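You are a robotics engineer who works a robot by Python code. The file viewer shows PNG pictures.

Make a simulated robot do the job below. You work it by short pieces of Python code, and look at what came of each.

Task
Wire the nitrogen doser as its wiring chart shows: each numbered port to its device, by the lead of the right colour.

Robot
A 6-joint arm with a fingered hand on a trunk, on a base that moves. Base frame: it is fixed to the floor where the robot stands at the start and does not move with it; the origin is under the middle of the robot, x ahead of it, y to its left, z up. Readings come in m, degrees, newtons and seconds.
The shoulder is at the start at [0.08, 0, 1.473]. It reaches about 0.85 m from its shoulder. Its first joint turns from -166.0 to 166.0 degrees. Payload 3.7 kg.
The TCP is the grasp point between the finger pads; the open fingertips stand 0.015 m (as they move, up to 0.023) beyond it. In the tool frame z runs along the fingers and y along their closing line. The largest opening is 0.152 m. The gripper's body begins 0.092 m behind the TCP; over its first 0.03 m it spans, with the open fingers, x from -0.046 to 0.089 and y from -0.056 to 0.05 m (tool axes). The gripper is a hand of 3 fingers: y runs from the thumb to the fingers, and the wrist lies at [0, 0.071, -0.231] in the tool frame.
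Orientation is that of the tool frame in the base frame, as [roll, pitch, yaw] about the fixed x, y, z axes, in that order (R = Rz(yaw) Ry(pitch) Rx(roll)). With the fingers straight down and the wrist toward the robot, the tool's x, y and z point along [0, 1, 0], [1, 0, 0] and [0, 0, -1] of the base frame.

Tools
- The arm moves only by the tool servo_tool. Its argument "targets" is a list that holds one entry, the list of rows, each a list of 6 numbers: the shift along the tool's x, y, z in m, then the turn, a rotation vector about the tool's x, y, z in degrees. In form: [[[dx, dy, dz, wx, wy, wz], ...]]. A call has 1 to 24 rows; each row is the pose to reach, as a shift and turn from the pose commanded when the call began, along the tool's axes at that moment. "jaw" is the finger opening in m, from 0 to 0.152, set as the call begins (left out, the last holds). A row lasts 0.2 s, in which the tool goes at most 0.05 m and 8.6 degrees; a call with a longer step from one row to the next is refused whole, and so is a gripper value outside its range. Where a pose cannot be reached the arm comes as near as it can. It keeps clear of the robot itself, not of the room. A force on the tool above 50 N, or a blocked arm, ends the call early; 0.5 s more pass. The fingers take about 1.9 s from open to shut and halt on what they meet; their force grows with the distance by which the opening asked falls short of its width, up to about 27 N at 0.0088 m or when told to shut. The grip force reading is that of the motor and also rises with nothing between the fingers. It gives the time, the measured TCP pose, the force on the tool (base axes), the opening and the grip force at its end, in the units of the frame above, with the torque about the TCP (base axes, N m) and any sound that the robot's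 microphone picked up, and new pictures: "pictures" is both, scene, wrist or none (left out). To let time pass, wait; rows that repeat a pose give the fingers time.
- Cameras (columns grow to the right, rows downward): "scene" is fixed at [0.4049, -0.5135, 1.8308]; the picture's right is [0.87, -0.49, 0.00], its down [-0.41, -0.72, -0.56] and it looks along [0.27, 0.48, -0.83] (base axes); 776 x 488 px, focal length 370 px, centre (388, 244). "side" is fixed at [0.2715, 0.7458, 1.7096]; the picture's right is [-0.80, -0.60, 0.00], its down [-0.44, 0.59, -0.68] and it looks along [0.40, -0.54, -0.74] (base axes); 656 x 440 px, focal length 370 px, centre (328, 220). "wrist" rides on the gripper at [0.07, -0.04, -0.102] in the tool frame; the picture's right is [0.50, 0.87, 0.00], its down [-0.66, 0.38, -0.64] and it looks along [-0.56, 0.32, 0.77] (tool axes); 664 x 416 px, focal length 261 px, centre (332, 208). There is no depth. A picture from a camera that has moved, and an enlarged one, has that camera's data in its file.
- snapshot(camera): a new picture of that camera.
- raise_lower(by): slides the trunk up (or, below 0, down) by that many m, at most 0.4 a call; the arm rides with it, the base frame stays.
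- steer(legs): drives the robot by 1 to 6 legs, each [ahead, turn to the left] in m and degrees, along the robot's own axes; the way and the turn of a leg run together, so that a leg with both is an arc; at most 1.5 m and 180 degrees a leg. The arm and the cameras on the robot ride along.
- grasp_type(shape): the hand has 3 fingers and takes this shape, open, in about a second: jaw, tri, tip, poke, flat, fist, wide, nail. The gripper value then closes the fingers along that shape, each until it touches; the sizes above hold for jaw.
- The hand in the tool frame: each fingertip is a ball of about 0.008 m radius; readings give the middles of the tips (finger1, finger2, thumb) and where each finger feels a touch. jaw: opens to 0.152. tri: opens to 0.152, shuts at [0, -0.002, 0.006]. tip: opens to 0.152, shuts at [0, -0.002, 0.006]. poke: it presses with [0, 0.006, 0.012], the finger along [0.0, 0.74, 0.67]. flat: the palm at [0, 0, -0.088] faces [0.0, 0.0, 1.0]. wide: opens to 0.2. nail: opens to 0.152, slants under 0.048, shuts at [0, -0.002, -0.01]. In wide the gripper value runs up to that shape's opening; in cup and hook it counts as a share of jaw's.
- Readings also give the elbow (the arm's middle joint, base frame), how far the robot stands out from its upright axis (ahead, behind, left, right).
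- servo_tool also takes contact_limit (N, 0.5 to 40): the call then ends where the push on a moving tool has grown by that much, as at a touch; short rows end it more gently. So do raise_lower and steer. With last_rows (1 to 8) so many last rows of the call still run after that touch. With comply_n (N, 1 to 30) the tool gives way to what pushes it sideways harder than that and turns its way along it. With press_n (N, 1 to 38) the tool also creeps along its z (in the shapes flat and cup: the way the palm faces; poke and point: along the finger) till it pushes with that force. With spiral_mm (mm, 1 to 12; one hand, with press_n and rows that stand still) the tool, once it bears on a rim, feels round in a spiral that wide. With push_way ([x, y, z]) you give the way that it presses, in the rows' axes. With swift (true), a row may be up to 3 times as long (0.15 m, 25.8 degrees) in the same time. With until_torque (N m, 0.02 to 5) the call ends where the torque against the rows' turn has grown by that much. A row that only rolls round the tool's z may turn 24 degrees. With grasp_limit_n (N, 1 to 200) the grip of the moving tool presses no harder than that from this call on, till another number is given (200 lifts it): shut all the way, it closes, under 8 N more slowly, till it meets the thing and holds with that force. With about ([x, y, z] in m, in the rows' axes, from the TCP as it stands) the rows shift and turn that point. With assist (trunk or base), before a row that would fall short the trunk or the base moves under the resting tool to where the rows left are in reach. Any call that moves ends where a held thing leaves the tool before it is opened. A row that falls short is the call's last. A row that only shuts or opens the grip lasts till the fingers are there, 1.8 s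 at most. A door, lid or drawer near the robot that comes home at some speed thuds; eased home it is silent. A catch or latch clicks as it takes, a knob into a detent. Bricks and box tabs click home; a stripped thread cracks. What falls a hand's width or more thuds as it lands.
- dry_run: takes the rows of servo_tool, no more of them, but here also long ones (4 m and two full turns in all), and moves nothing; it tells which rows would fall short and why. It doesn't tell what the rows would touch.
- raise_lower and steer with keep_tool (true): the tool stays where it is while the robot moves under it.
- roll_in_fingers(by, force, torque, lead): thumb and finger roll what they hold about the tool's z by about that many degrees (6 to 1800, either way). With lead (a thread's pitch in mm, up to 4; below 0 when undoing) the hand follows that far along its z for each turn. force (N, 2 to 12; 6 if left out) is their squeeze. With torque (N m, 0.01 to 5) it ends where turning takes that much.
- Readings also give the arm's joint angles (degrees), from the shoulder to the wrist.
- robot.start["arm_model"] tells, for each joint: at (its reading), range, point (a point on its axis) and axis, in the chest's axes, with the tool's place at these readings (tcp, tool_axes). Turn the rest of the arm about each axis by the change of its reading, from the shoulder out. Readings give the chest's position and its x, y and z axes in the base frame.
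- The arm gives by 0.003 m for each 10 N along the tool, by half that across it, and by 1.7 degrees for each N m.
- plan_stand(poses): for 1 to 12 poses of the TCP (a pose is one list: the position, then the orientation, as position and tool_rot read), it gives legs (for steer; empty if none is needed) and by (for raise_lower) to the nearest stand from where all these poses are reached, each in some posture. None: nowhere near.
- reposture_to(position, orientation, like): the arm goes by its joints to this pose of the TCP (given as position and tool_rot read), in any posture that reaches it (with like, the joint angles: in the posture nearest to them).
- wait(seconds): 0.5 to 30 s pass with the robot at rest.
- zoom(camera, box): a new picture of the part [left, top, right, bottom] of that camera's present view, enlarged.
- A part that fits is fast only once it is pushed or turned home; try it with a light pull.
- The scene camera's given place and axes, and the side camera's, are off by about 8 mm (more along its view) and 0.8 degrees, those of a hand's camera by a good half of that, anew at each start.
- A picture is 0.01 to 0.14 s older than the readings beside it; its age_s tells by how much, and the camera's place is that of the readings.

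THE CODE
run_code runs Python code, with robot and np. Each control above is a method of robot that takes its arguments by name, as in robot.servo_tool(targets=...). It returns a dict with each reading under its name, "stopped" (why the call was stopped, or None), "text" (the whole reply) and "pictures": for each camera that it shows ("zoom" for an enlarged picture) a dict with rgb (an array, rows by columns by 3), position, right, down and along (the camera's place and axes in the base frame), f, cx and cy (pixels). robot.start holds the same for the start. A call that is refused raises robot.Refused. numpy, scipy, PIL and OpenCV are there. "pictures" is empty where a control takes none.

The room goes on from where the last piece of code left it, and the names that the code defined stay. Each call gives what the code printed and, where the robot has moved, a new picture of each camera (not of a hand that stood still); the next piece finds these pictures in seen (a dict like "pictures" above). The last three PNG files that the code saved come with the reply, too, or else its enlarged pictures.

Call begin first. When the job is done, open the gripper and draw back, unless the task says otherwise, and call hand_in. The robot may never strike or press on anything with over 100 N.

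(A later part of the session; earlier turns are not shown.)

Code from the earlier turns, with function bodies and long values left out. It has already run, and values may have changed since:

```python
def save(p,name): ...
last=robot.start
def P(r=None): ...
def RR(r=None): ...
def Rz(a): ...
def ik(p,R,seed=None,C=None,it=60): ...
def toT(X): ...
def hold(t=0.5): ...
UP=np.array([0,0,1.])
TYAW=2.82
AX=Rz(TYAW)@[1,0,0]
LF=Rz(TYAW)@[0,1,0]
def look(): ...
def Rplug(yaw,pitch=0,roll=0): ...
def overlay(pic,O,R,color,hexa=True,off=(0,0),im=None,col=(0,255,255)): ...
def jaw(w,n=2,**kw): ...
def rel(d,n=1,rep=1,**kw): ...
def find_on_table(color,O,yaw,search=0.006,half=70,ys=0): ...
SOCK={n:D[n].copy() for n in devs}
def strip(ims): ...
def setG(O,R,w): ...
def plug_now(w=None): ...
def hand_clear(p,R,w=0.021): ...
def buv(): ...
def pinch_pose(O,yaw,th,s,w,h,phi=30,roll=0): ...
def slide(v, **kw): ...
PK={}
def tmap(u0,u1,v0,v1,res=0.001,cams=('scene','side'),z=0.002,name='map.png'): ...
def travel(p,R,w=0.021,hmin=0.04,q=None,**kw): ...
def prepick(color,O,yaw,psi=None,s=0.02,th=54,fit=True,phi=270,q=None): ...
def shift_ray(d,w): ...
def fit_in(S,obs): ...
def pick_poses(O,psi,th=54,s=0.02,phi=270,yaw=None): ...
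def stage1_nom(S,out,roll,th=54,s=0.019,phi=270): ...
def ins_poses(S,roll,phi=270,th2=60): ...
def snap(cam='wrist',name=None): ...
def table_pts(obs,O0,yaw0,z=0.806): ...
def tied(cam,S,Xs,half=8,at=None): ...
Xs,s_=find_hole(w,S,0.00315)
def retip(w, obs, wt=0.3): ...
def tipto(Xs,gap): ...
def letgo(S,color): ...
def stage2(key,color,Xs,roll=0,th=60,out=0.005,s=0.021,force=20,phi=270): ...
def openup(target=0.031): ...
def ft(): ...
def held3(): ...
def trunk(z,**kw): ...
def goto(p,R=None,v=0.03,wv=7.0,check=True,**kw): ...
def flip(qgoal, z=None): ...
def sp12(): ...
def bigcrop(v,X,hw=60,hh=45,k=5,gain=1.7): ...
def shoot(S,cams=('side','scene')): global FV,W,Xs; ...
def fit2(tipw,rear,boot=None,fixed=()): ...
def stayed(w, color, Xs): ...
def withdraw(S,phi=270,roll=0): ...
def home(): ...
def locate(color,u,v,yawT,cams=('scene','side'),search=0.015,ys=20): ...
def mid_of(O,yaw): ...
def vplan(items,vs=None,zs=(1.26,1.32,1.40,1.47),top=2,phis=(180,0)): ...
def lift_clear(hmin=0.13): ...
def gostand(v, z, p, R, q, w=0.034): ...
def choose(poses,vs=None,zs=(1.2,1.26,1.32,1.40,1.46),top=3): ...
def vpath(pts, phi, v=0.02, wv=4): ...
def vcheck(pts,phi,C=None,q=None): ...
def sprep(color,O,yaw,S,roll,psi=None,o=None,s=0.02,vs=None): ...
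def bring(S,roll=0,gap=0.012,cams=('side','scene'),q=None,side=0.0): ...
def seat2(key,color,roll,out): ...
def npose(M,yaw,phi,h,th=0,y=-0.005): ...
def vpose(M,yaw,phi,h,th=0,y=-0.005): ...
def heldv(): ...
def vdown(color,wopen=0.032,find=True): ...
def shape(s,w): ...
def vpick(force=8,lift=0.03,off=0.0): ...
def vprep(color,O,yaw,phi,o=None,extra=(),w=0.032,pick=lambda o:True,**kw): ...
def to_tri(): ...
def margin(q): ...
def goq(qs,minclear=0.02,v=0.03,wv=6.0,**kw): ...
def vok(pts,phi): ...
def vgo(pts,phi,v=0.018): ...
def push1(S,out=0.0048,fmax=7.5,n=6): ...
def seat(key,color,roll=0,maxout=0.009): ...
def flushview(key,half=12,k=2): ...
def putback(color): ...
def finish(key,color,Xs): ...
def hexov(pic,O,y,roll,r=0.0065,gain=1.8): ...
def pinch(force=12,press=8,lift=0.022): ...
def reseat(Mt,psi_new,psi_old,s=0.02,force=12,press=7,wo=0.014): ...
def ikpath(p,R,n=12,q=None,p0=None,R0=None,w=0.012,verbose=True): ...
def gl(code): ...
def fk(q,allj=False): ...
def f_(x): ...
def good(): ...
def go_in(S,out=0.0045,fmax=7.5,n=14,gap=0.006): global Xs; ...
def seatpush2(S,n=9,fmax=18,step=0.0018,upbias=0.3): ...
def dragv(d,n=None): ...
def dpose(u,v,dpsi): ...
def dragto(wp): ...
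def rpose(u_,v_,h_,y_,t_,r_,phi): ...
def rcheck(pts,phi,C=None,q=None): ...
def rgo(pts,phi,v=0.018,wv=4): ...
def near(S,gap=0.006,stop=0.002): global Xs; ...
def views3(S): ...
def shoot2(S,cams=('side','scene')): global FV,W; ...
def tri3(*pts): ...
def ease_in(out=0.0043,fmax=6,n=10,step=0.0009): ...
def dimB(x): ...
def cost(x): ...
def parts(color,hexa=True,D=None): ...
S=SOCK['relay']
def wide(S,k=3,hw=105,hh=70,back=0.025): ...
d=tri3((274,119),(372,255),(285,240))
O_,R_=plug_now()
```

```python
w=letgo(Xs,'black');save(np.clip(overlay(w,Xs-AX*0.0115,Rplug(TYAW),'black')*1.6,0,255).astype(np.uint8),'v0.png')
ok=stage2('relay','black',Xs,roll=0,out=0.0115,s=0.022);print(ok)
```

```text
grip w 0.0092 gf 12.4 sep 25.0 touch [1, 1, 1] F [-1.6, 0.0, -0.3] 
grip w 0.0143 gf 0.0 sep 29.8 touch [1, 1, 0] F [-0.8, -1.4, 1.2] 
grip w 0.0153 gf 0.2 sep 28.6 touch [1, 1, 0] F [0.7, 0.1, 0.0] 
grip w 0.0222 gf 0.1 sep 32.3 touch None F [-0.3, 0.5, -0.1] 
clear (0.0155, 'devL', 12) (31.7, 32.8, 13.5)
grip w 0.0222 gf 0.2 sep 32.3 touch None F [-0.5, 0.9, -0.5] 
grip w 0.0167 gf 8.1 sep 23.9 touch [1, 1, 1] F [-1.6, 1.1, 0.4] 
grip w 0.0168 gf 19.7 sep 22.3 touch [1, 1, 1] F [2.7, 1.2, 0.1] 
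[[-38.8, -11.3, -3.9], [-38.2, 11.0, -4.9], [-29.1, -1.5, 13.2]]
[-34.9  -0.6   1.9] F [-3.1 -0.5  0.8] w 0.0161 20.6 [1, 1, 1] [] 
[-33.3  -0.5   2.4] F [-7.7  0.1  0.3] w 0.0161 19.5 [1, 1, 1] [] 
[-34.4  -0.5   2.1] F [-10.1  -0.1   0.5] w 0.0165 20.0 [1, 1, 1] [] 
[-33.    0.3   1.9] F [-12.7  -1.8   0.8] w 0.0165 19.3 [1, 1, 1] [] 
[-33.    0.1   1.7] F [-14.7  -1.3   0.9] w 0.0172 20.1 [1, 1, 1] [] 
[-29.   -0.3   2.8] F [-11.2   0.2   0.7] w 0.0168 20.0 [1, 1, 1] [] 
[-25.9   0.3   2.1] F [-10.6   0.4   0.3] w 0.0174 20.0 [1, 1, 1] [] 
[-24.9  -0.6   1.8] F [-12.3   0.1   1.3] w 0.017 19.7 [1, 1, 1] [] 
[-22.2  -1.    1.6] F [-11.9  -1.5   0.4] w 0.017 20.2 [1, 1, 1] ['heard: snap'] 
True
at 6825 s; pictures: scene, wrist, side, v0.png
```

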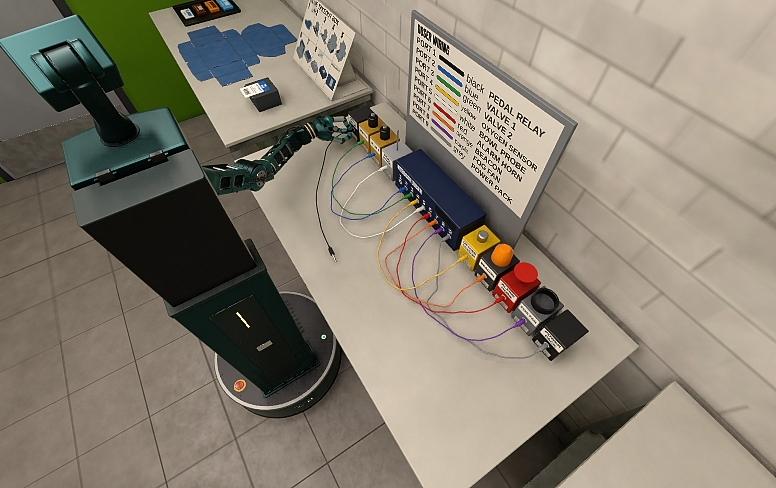

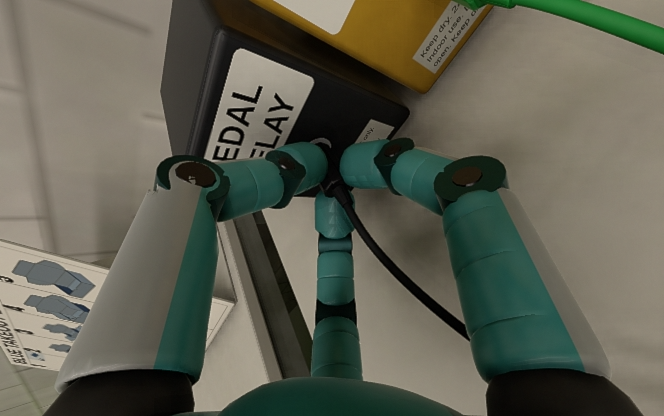

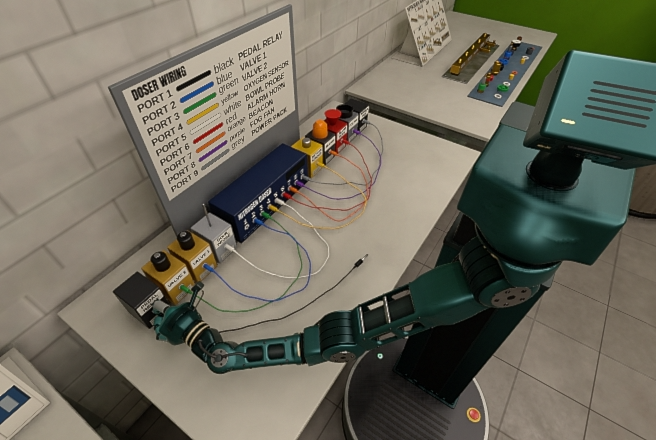

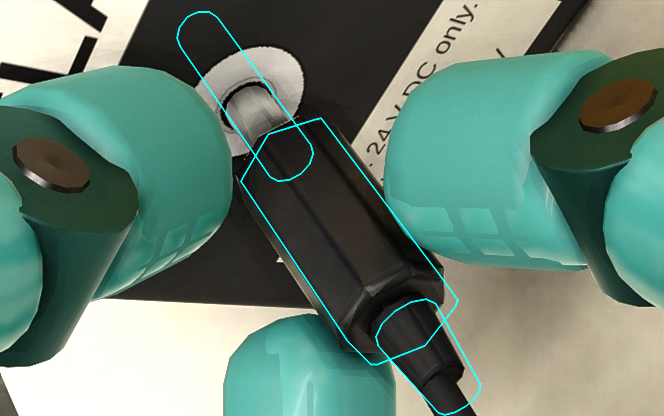

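```python
im=finish('relay','black',Xs);save(im,'v0.png')
withdraw(Xs,270,0); rel(UP*0.06-AX*0.05,n=4); home(); save(np.clip(flushview('relay')*1.3,0,255).astype(np.uint8),'t.png');tmap(-0.47,0.02,-0.1,0.65,res=0.0008)
```

```text
press [-21.8   0.7   1.9] [-13.6  -2.1   0.9] []
pull [-23.4   0.2   0.4] [1.5 3.2 0. ]
grip w 0.0225 gf 0.1 sep 27.8 touch [0, 1, 0] F [1.2, 0.8, -1.4] 
grip w 0.0269 gf 0.1 sep 36.5 touch None F [-0.4, -0.5, 0.0] 
F [0.1, 0.4, 0.5] None
at 6846 s; pictures: scene, wrist, side, v0.png, t.png, map.png
```

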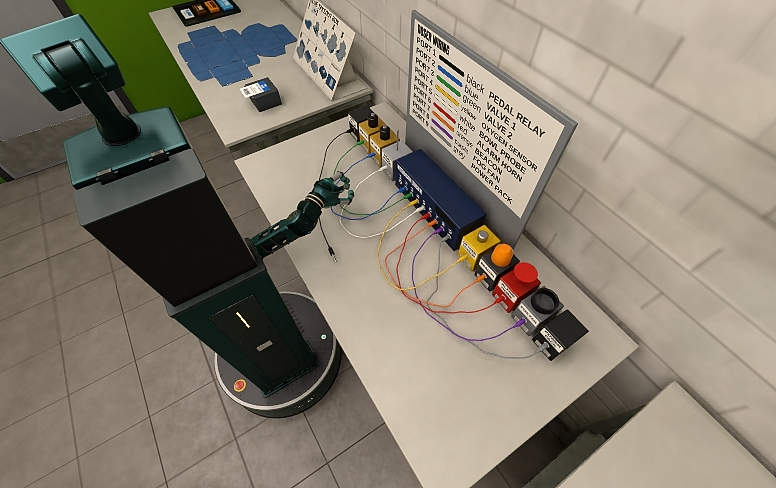

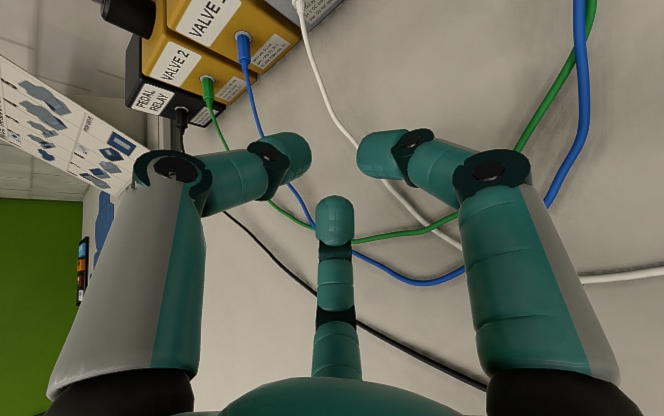

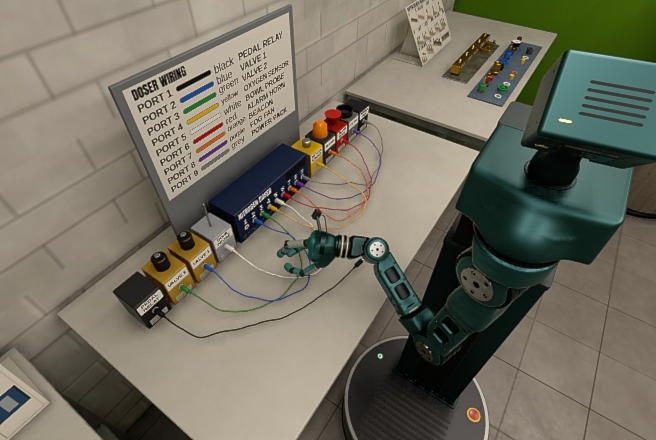

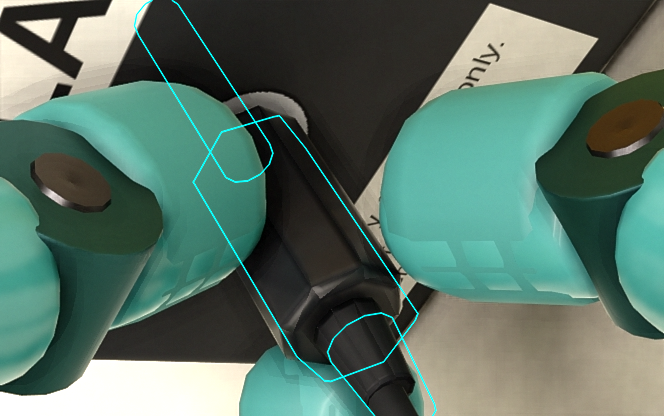

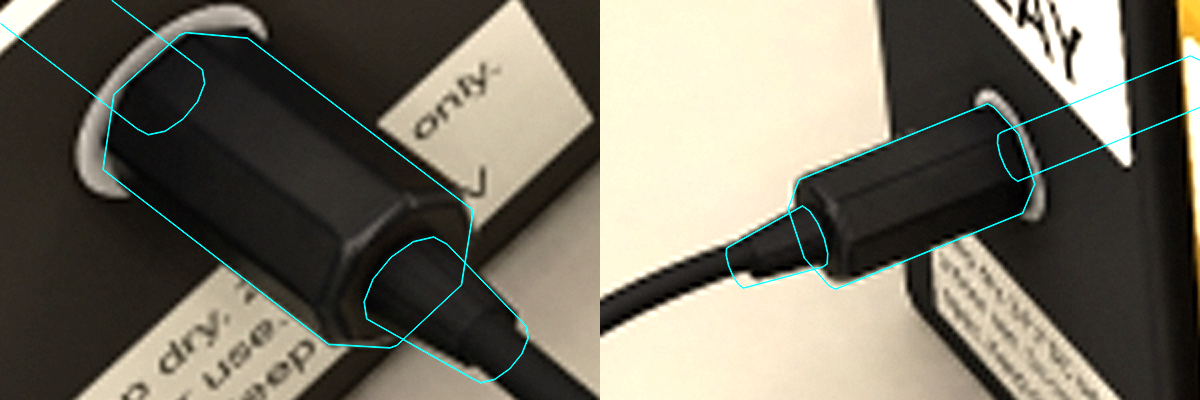

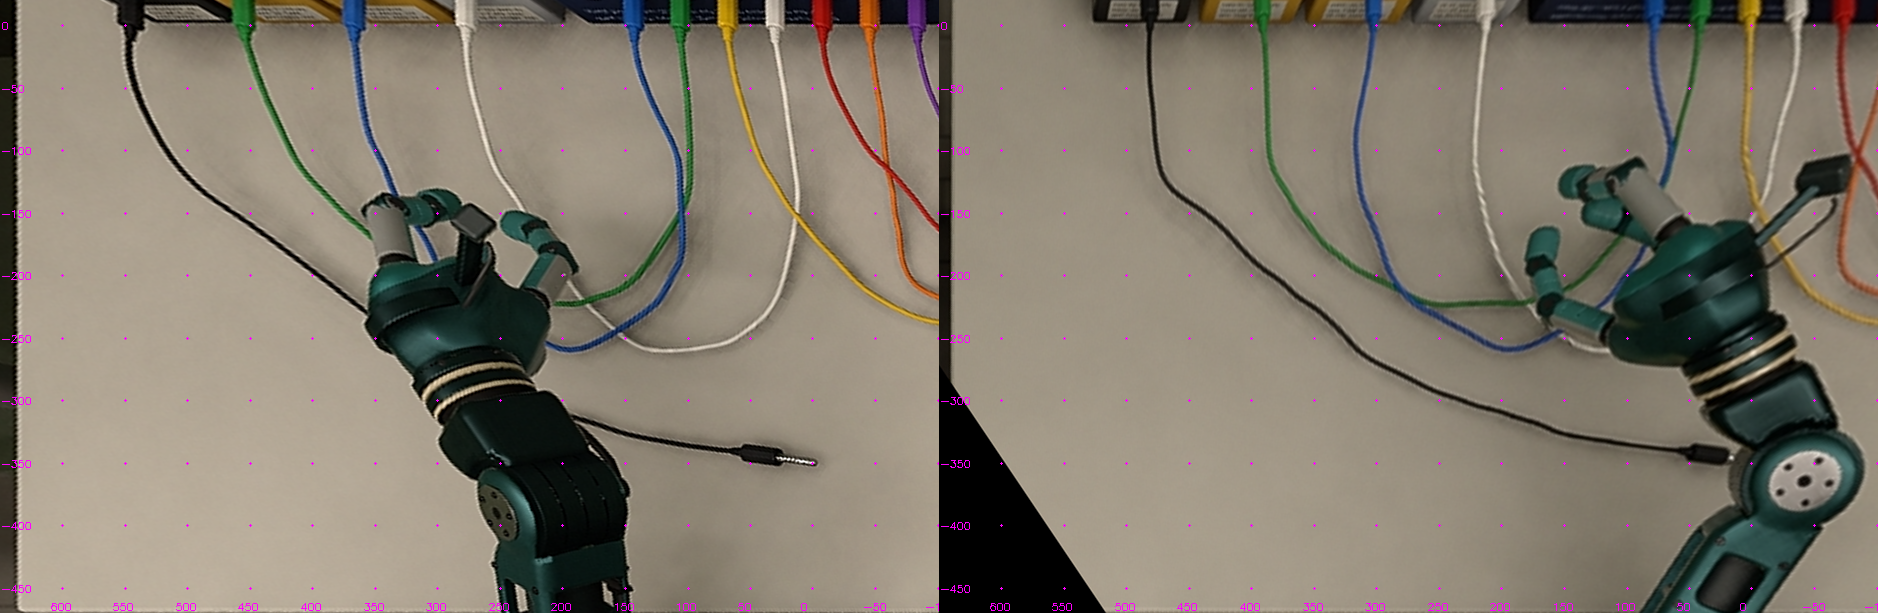

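```python
O,y,im0=locate('black',-0.345,0.023,-98,cams=('scene',))
im=vprep('black',O,y,0,w=0.034,pick=lambda o:o[7][0][6]>0 and o[7][0][0]<120,vs=[-0.1,-0.05,0.0,0.05,buv()[1]],zs=(1.36,1.4,1.45));save(im,'t.png');print(buv(),last['joint angles'])
```

```text
scene [0.5863 0.1448 0.806 ] -94.9 0.44
black [-0.3464  0.0234  0.006 ] -94.9
(np.float64(15.8), np.float64(-0.671), np.float64(0.1), 1.45, 16, 0.1755) [118.  -2.   0.  99.  15. -59. 156.]
wrist fit [-2.6 -1. ] -95.4 0.28
[-0.6712  0.1011 89.68  ] [117.6, -2.0, 0.0, 87.6, 16.7, -48.9, 152.9]
at 6862 s; pictures: scene, wrist, side, t.png
```

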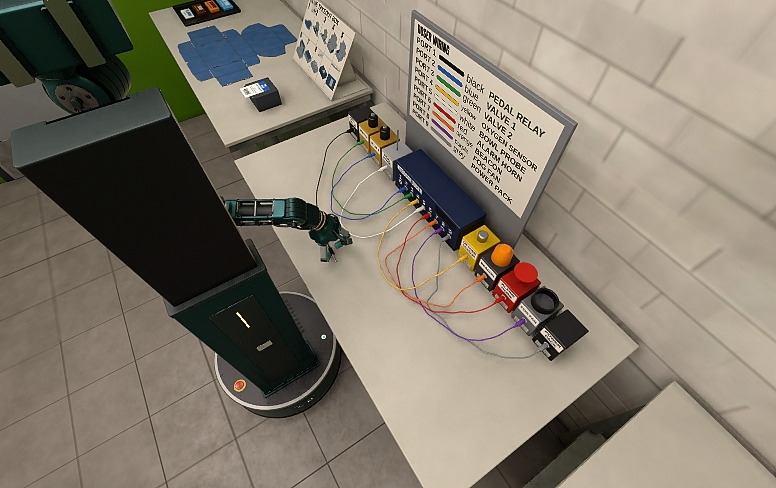

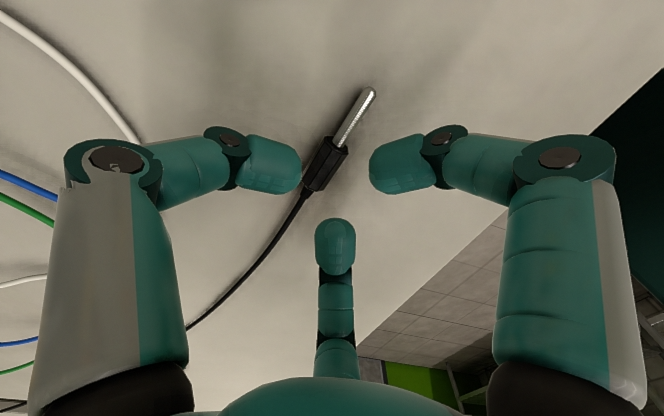

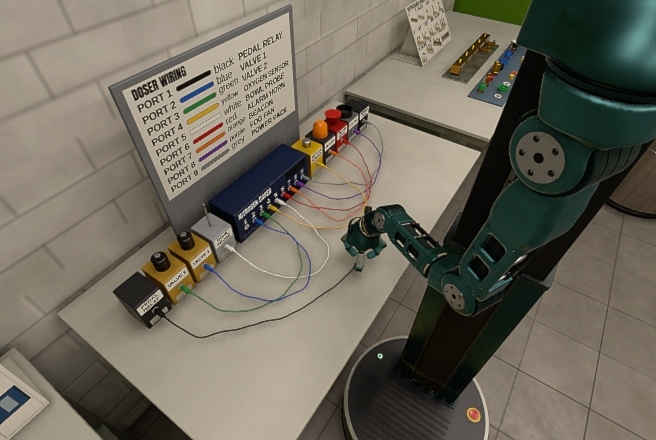

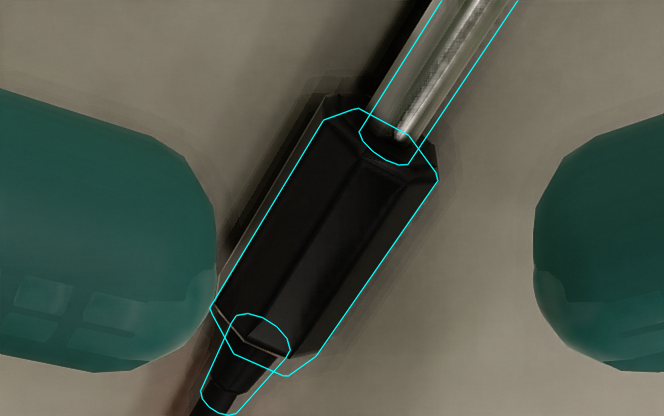

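```python
ok=vpick(force=9,off=0.002)
if ok: ok=vgo([(-0.345,0.06,0.07,-90,0),(-0.33,0.11,0.08,-55,0)],0,v=0.012)
if ok: slide(-0.06,keep_tool=True);ok=heldv()
if ok: ok=vgo([(-0.28,0.16,0.08,-20,0)],0,v=0.012)
if ok: trunk(1.33,keep_tool=True)
pts=[(-0.21,0.172,0.06,0,6),(-0.16,0.172,0.04,4,10),(-0.125,0.172,0.022,4,10)];vcheck(pts,0)
if ok: ok=vgo(pts,0,v=0.012)
if ok: O,y,im=vdown('black',wopen=0.034);save(im,'t.png')
```

```text
w 0.0183 gf 8.7 F [0.3, 0.6, 2.5] touch [1, 1, 1] [[13.7, 7.8, -12.1], [-13.0, 7.8, -11.0], [0.8, -18.4, -11.1]] h [7.7 6.5 6.8]
w 0.018 gf 6.1 F [-0.1, -0.2, -0.4] touch [1, 1, 1] [[12.9, 6.6, -11.2], [-13.0, 8.0, -10.7], [0.1, -17.7, -9.8]] h [37.6 37.  36.2]
(-0.345, 0.06, 0.07) F [1.3, 0.5, -0.4] gf 6.1 [115, -4, 0, 97, 19, -58, 149]
(-0.33, 0.11, 0.08) F [0.2, -0.2, -1.1] gf 6.2 [112, -1, 0, 96, 34, -74, 119]
base [-0.663 -0.066 92.38 ] 
(-0.28, 0.16, 0.08) F [0.7, 0.0, 0.1] gf 6.2 [80, 12, 0, 80, 35, -72, 117]
(-0.21, 0.172, 0.06) [82, 25, 0, 81, 38, -92, 104] err 0.0000 margin 23 (0.1299, 'table')
(-0.16, 0.172, 0.04) [83, 33, 0, 63, 39, -84, 92] err 0.0000 margin 31 (0.0946, 'doser')
(-0.125, 0.172, 0.022) [84, 43, 0, 41, 41, -74, 83] err 0.0000 margin 39 (0.0567, 'devL')
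(-0.21, 0.172, 0.06) F [-0.2, 0.5, -0.2] gf 6.4 [82, 25, 0, 81, 39, -92, 104]
(-0.16, 0.172, 0.04) F [-0.6, 0.2, 0.0] gf 6.1 [83, 33, 0, 64, 39, -84, 92]
(-0.125, 0.172, 0.022) F [1.5, -0.6, -1.2] gf 6.0 [84, 42, 0, 41, 41, -74, 82]
down [13.4  9.  10.9] True
grip w 0.0338 gf 0.1 sep 44.3 touch None F [0.0, 0.1, 0.7] 
black [-0.107   0.1747  0.0065] 3.7 0.29
at 6894 s; pictures: scene, wrist, side, t.png
```

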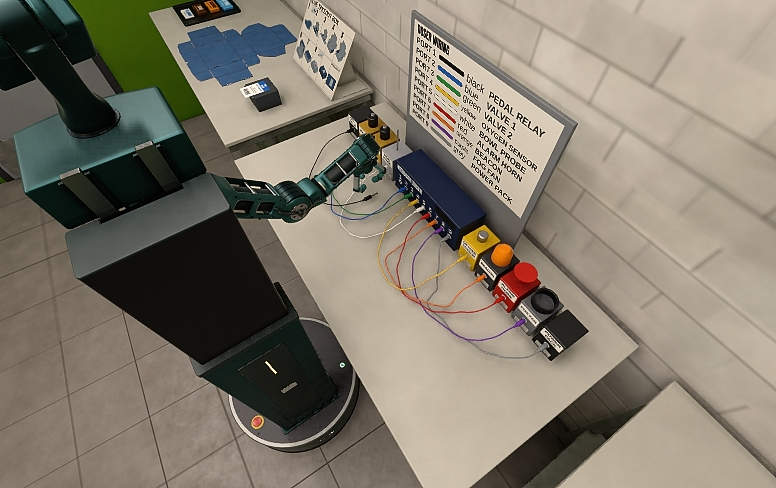

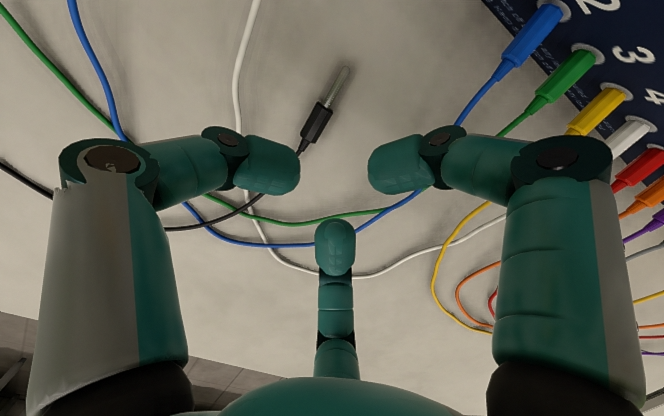

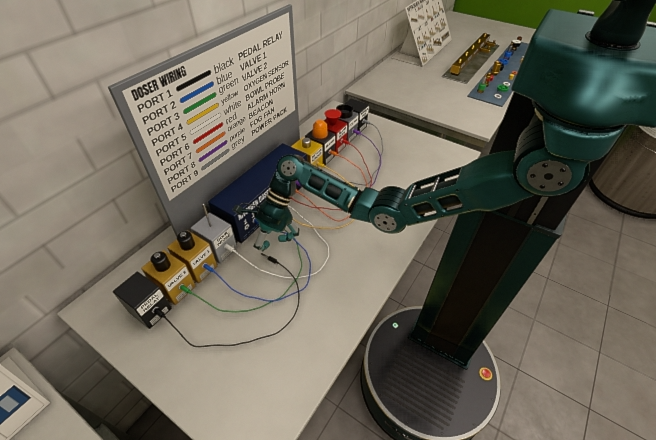

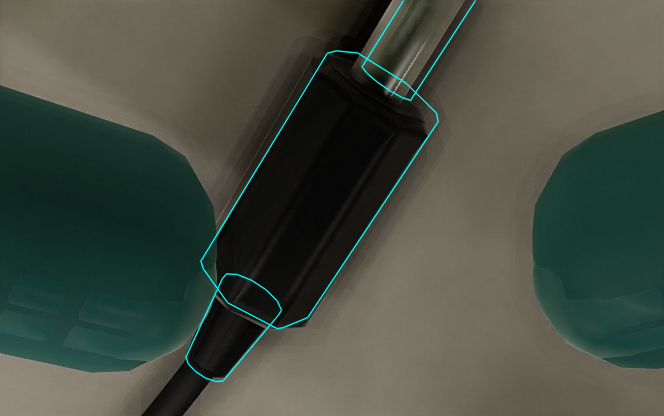

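```python
S=SOCK[1];to_tri();im=sprep('black',O,y,S,-37,psi=y-1,s=0.021,vs=[-0.15,-0.2,-0.12]);save(im,'t.png');print(buv(),last['chest position'])
```

```text
(np.float64(24.1), np.float64(-0.663), -0.12, 1.26, 26, 0.0405, 0.0012) [  58.   14.   89.  -79.  -35. -106.] [  64.   33.   43. -133.  -31.  -83.]
(np.float64(21.2), np.float64(-0.663), -0.2, 1.2, 22, 0.0405, 0.0012) [  49.   24.   86.  -75.  -45. -114.] [  56.   40.   43. -116.  -34. -102.]
(np.float64(21.1), np.float64(-0.663), -0.15, 1.2, 22, 0.0356, 0.0012) [  54.   19.   95.  -68.  -42. -121.] [  61.   33.   57. -108.  -27. -111.]
base [-0.66  -0.112 87.58 ] 
wrist fit: moved(a,l) [0.  1.3] yaw 4.8 score 0.26
[53.2, 12.4, 0.0, 80.0, -93.3, -34.2, -88.7]
[-0.6601 -0.1122 87.58  ] [0.2758, -0.0104, 1.2621]
at 6916 s; pictures: scene, wrist, side, t.png
```

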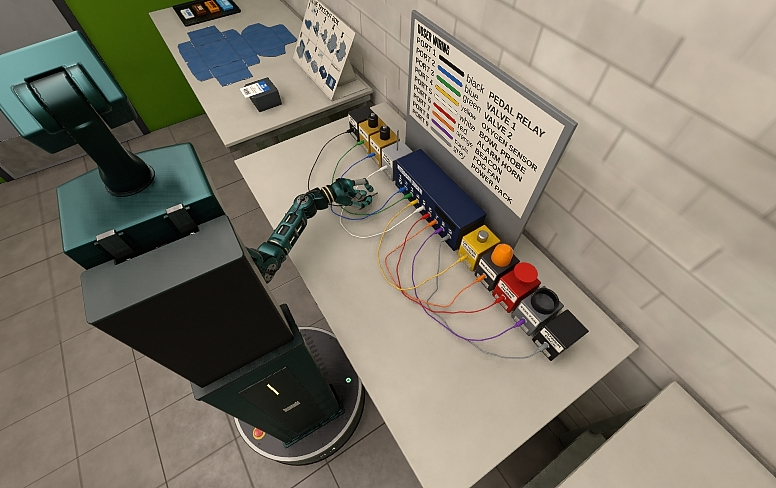

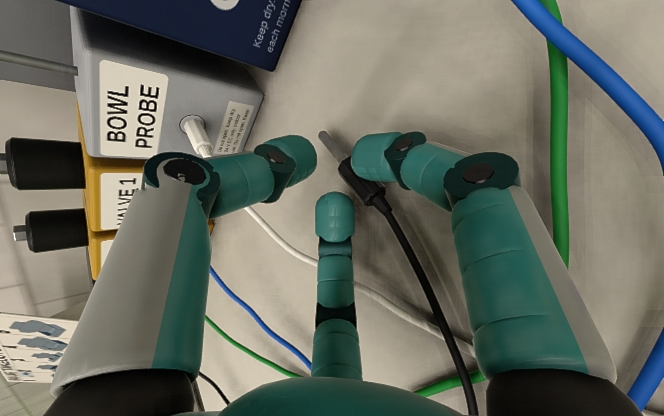

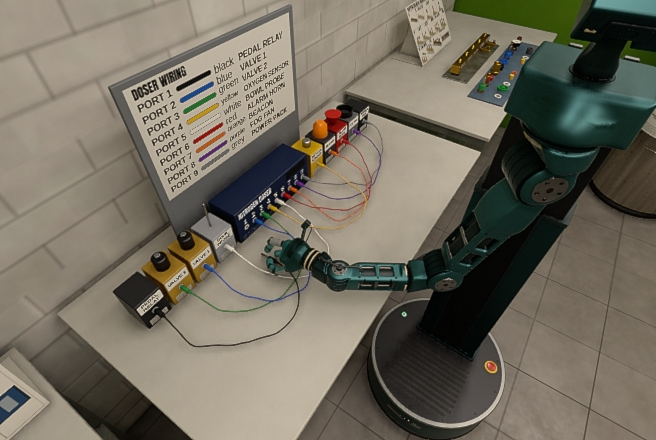

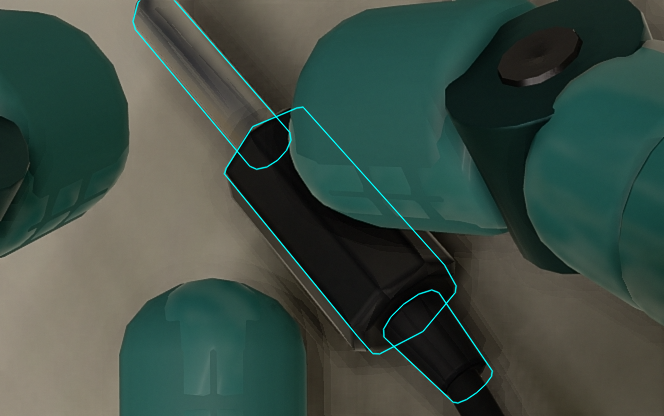

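```python
PK['O']=PK['O']+Rz(y)@np.array([0.001,0,0])
if pinch(): print(bring(S,-18,cams=('side','scene'),side=0.008))
```

```text
w 0.0163 gf 0.1 F [-1.0, -0.6, 6.2] touch [1, 1, 0] [[14.9, 7.4, 6.0], [-15.1, 7.9, 6.3], [0.1, -16.3, 6.2]] h [10.2  9.6 29.4]
w 0.005 gf 12.8 F [0.8, -1.3, 8.6] touch [1, 1, 1] [[12.7, 7.0, 5.7], [-11.8, 7.1, 5.2], [0.0, -5.5, 5.9]] h [10.4 10.6 20.5]
w 0.0 gf 11.6 F [-0.4, 0.1, 0.2] touch None [[7.9, 4.1, 7.4], [-8.1, 3.5, 5.2], [-0.5, -4.6, 6.1]] h [28.3 30.1 36.1]
at 6926 s; pictures: scene, wrist, side
```

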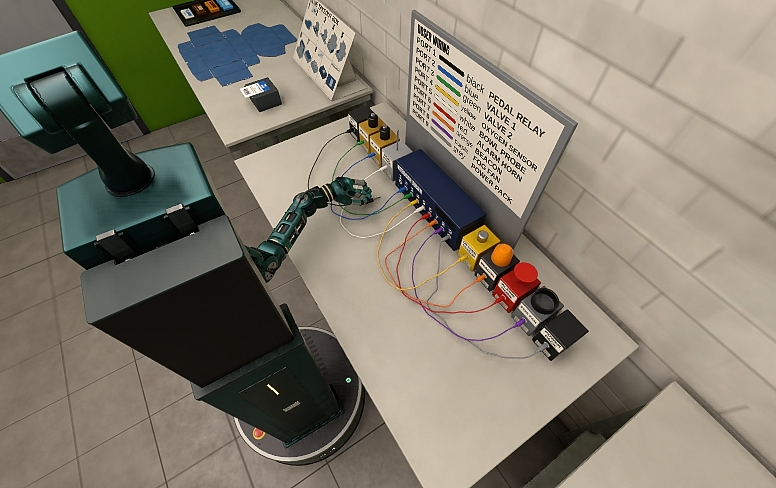

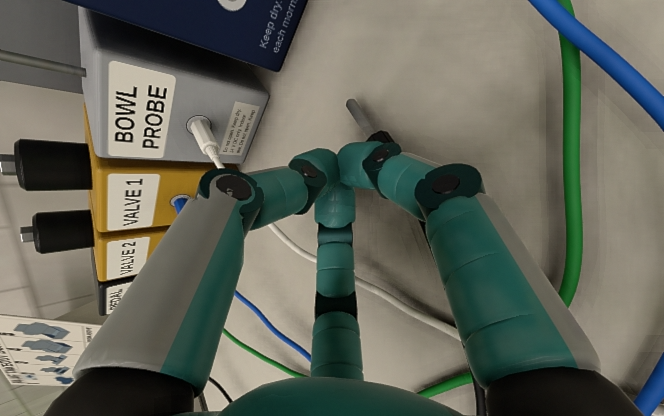

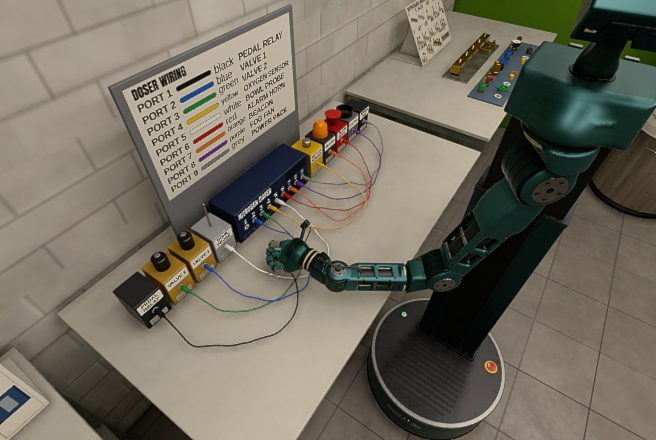

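```python
jaw(0.021,5,grasp_limit_n=200);hold()
O,y,sc_,im=find_on_table('black',O,y,search=0.008,ys=13);print(toT(O).round(4),y,sc_)
im2=prepick('black',O,y,psi=y+1,s=0.0195,q=np.array(last['joint angles']));save(strip([im,im2]),'t.png')
```

```text
[-0.1212  0.1745  0.0065] 19.830190029673695 0.05616758081556448
wrist fit: moved(a,l) [ -2.7 -12.1] yaw -6.6 score 0.08
at 6932 s; pictures: scene, wrist, side, t.png
```

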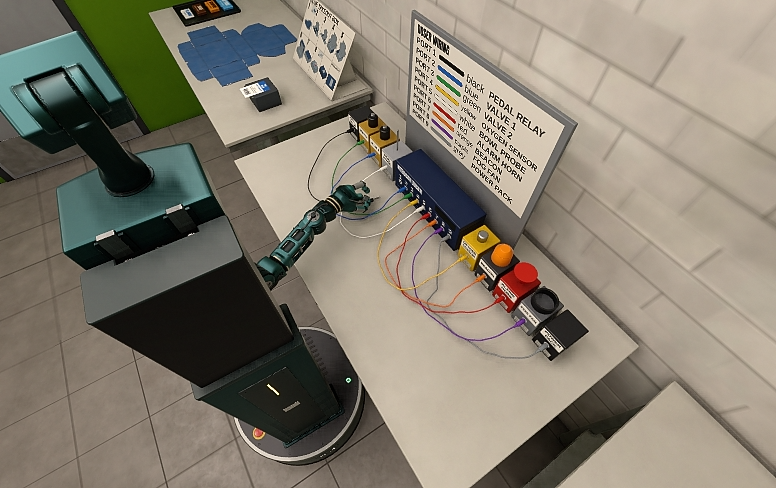

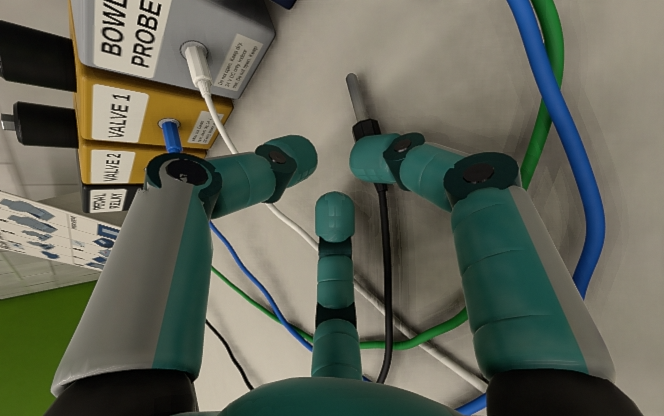

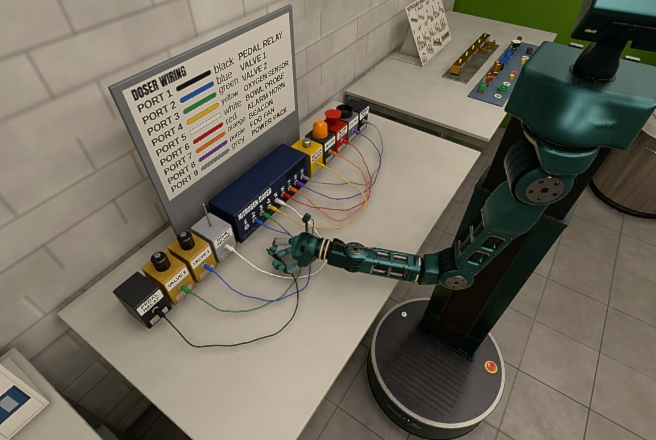

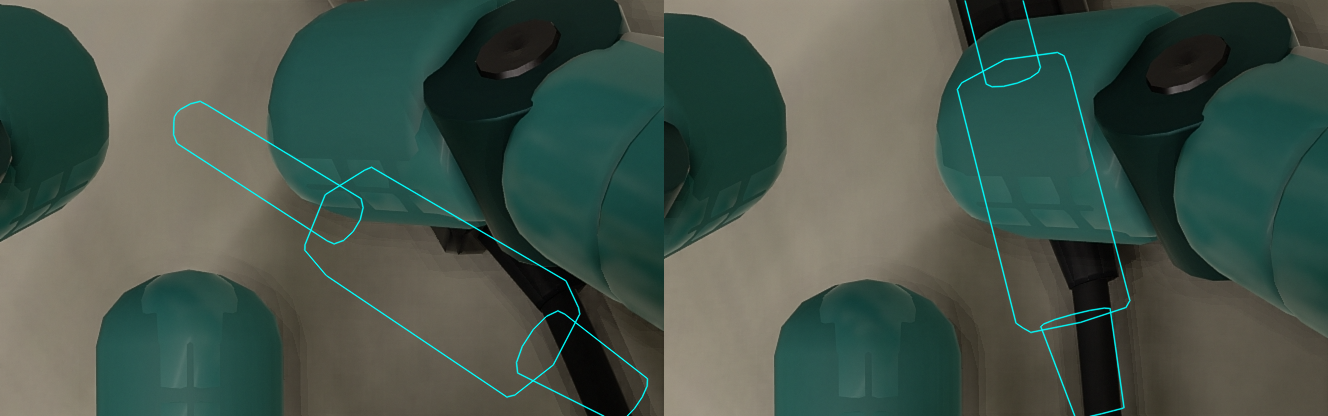

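```python
w=look()
def onplane(pic,px,z=0.8065):
    d=np.array(pic['along'])+np.array(pic['right'])*(px[0]-pic['cx'])/pic['f']+np.array(pic['down'])*(px[1]-pic['cy'])/pic['f'];p=np.array(pic['position']);return p+d*(z-p[2])/d[2]
a_,b_=onplane(w,(351,77)),onplane(w,(381,186));dv=(a_-b_)/np.linalg.norm(a_-b_);y=float(np.degrees(np.arctan2(dv[1],dv[0])));O=a_-0.03*dv;print(toT(O),y,np.linalg.norm(a_-b_))
p,R=pinch_pose(O-0.02*dv,y,54,0,0.021,0.075,270,0);q_=ik(p,R,np.array([53,12,0,80,-93,-34,-89.]))[0];print(q_.round(),last['joint angles'])
rel(UP*0.04,n=4);travel(p,R,w=0.021,q=q_);hold()
O,y,sc_,im=find_on_table('black',O,y,search=0.004,half=55);print(toT(O).round(4),y,sc_);save(np.clip(im*1.5,0,255).astype(np.uint8),'t.png')
```

```text
[-0.11    0.1576  0.0065] -5.621696269696118 0.06340164576238354
[  51.   15.    0.   88.  -83.  -46. -104.] [63.5, 5.7, 0.0, 88.8, -85.0, -5.9, -95.5]
[-0.1125  0.1594  0.0065] -0.6465629554116199 0.07228701252191834
at 6935 s; pictures: scene, wrist, side, t.png
```

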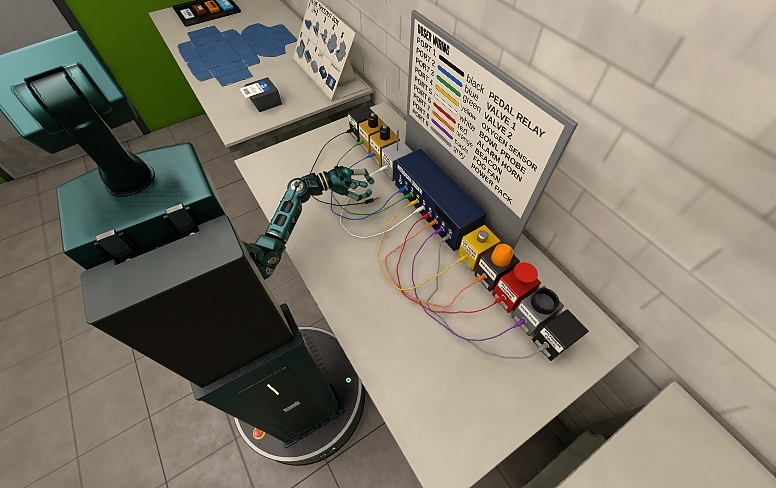

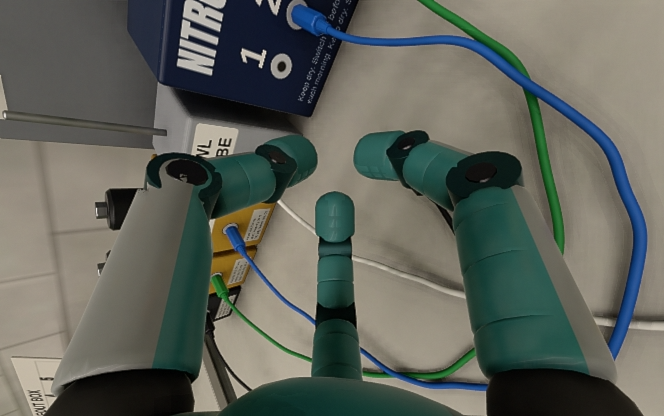

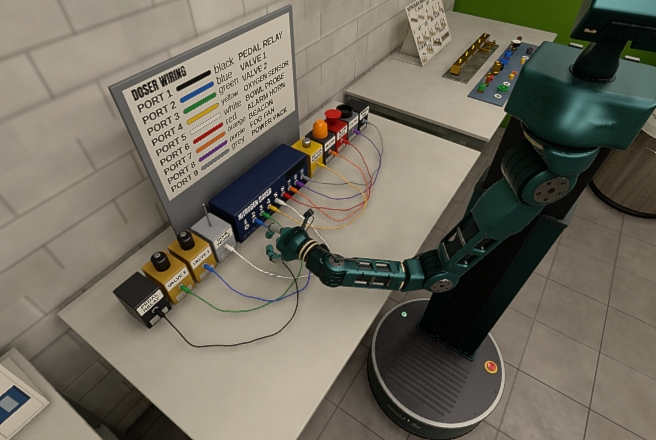

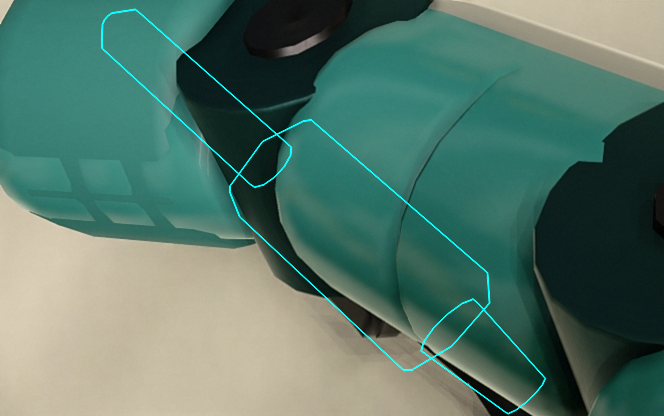

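```python
O,y,im=locate('black',-0.108,0.16,-6,cams=('scene',),search=0.008,ys=13)
im2=prepick('black',O,y,psi=y+1,s=0.0195,q=np.array(last['joint angles']));save(strip([im,np.clip(im2*1.5,0,255).astype(np.uint8)]),'t.png')
```

```text
scene [0.8164 0.2909 0.806 ] -4.7 0.34
black [-0.1094  0.158   0.006 ] -4.7
wrist fit: moved(a,l) [0.5 0.2] yaw -5.0 score 0.24
at 6938 s; pictures: scene, wrist, side, t.png
```

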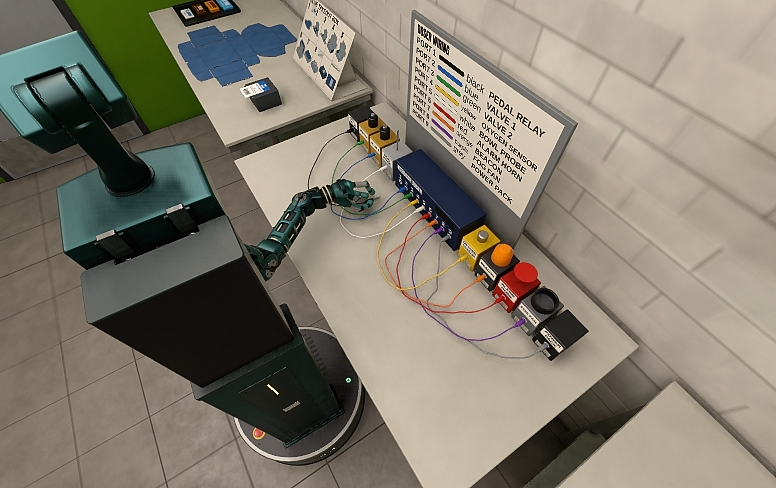

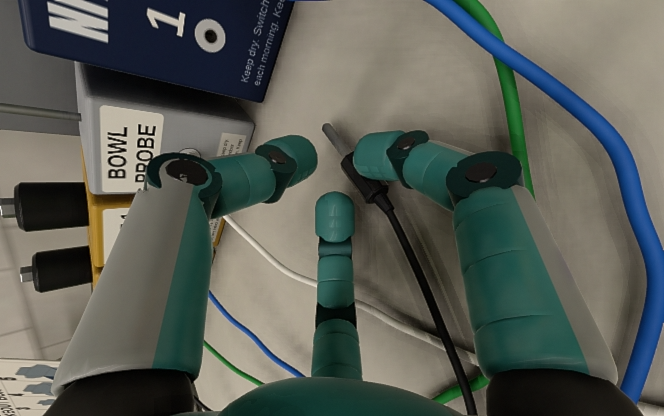

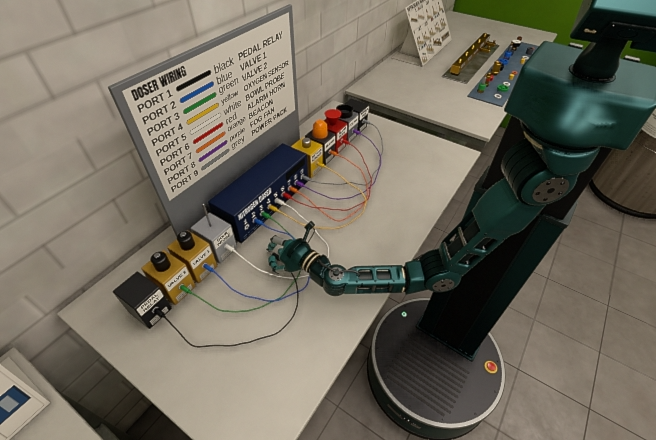

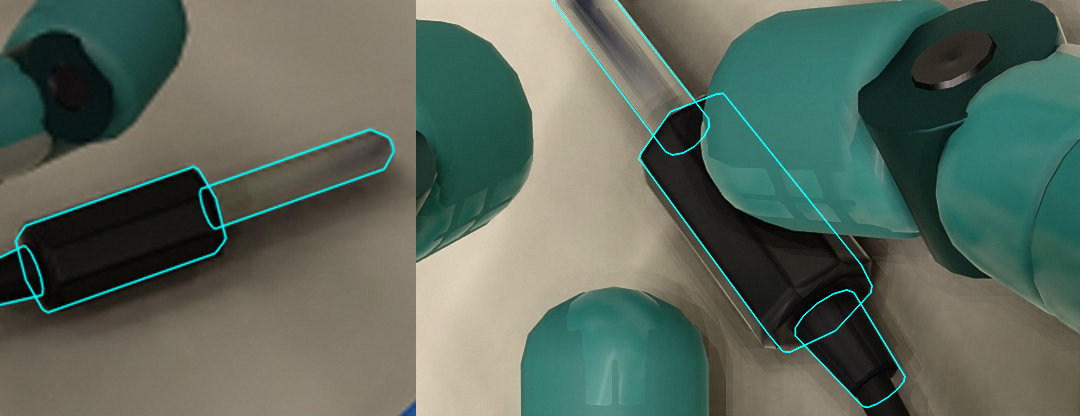

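```python
if pinch(): print(bring(S,-18,cams=('side','scene'),side=0.008))
```

```text
w 0.0162 gf 0.0 F [-0.1, 0.7, 6.8] touch [1, 1, 0] [[13.3, 8.5, 6.1], [-13.4, 9.2, 6.4], [-0.3, -17.4, 5.8]] h [ 8.4  7.9 29.7]
w 0.0101 gf 11.6 F [0.7, -2.0, 8.0] touch [1, 1, 1] [[11.7, 6.1, 5.0], [-12.4, 7.4, 4.8], [0.6, -5.8, 4.2]] h [10.4  9.7 20.7]
w 0.0089 gf 12.4 F [-0.8, 0.5, -0.5] touch [1, 1, 1] [[11.7, 6.1, 5.0], [-12.4, 7.4, 4.8], [0.5, -3.6, 4.0]] h [26.3 25.6 34.8]
grip w 0.0094 gf 12.3 sep 24.1 touch [1, 1, 1] F [0.6, 0.5, -0.4] 
grip w 0.0082 gf 12.3 sep 24.1 touch [1, 1, 1] F [-0.5, -1.0, 0.0] 
wrist hole 0.97 [-0.  -1.4  0.6]
side hole score 0.98 [-0.  -1.4  0.6]
scene hole score 0.97 [-0.  -1.   0.4]
nominal tip px [[258.0, 109.0], [419.0, 318.0], [194.0, 270.0]]
True
at 6951 s; pictures: scene, wrist, side, v0.png, v1.png, v2.png
```

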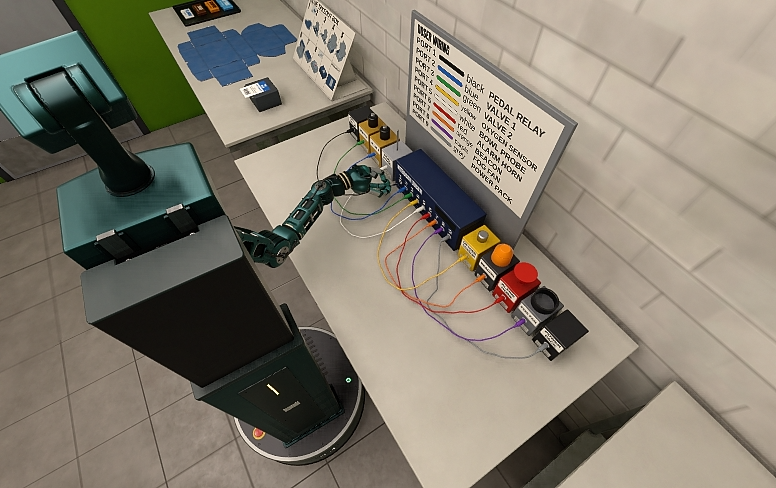

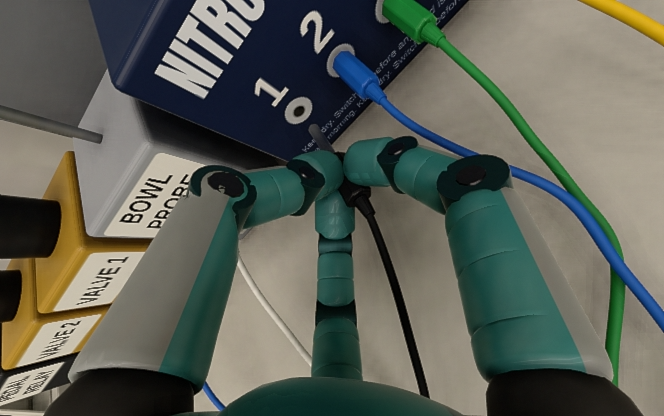

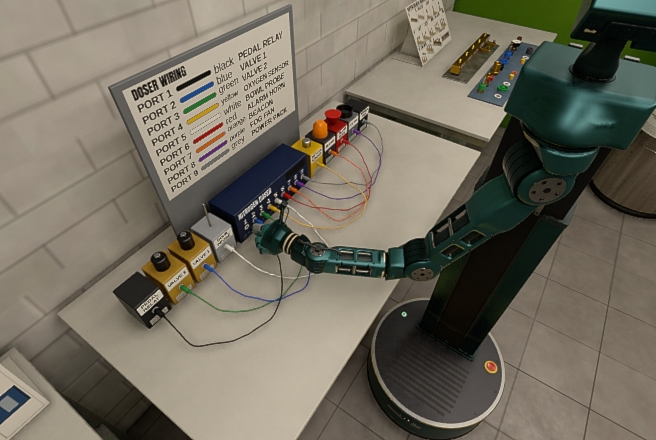

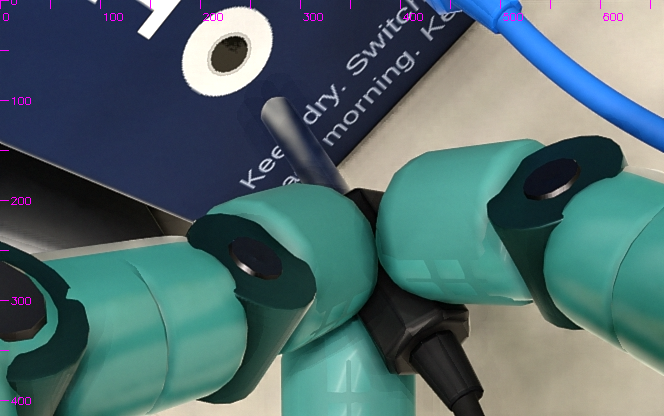

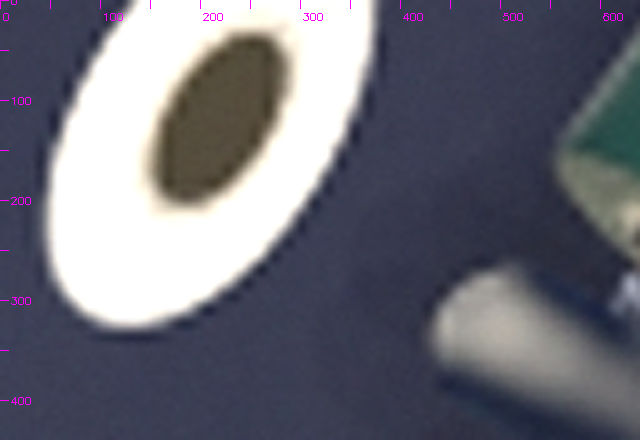

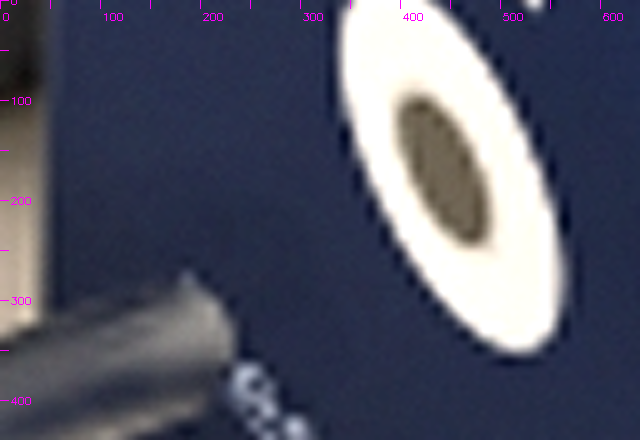

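```python
ov=fit2((272,105),(431,339),(466,397),fixed=[(0,463,310),(1,218,330)])
fv,ovs=wide(S);save(strip([np.clip(ov*1.4,0,255).astype(np.uint8)]+ovs),'t.png')
```

```text
res [ 0.2 -0.3 -0.2  0.6  1.   0.2 -0.9  0.9  1.  -0.   0.8 -1.3 -0.6] yaw,pitch [ 1.4 -6.6] lat,up,skew,s [  1.5   1.9  -1.8 -19.7]
side hole score 0.98 [-0.  -1.4  0.6]
scene hole score 0.97 [-0.  -1.   0.4]
at 6951 s; pictures: t.png
```

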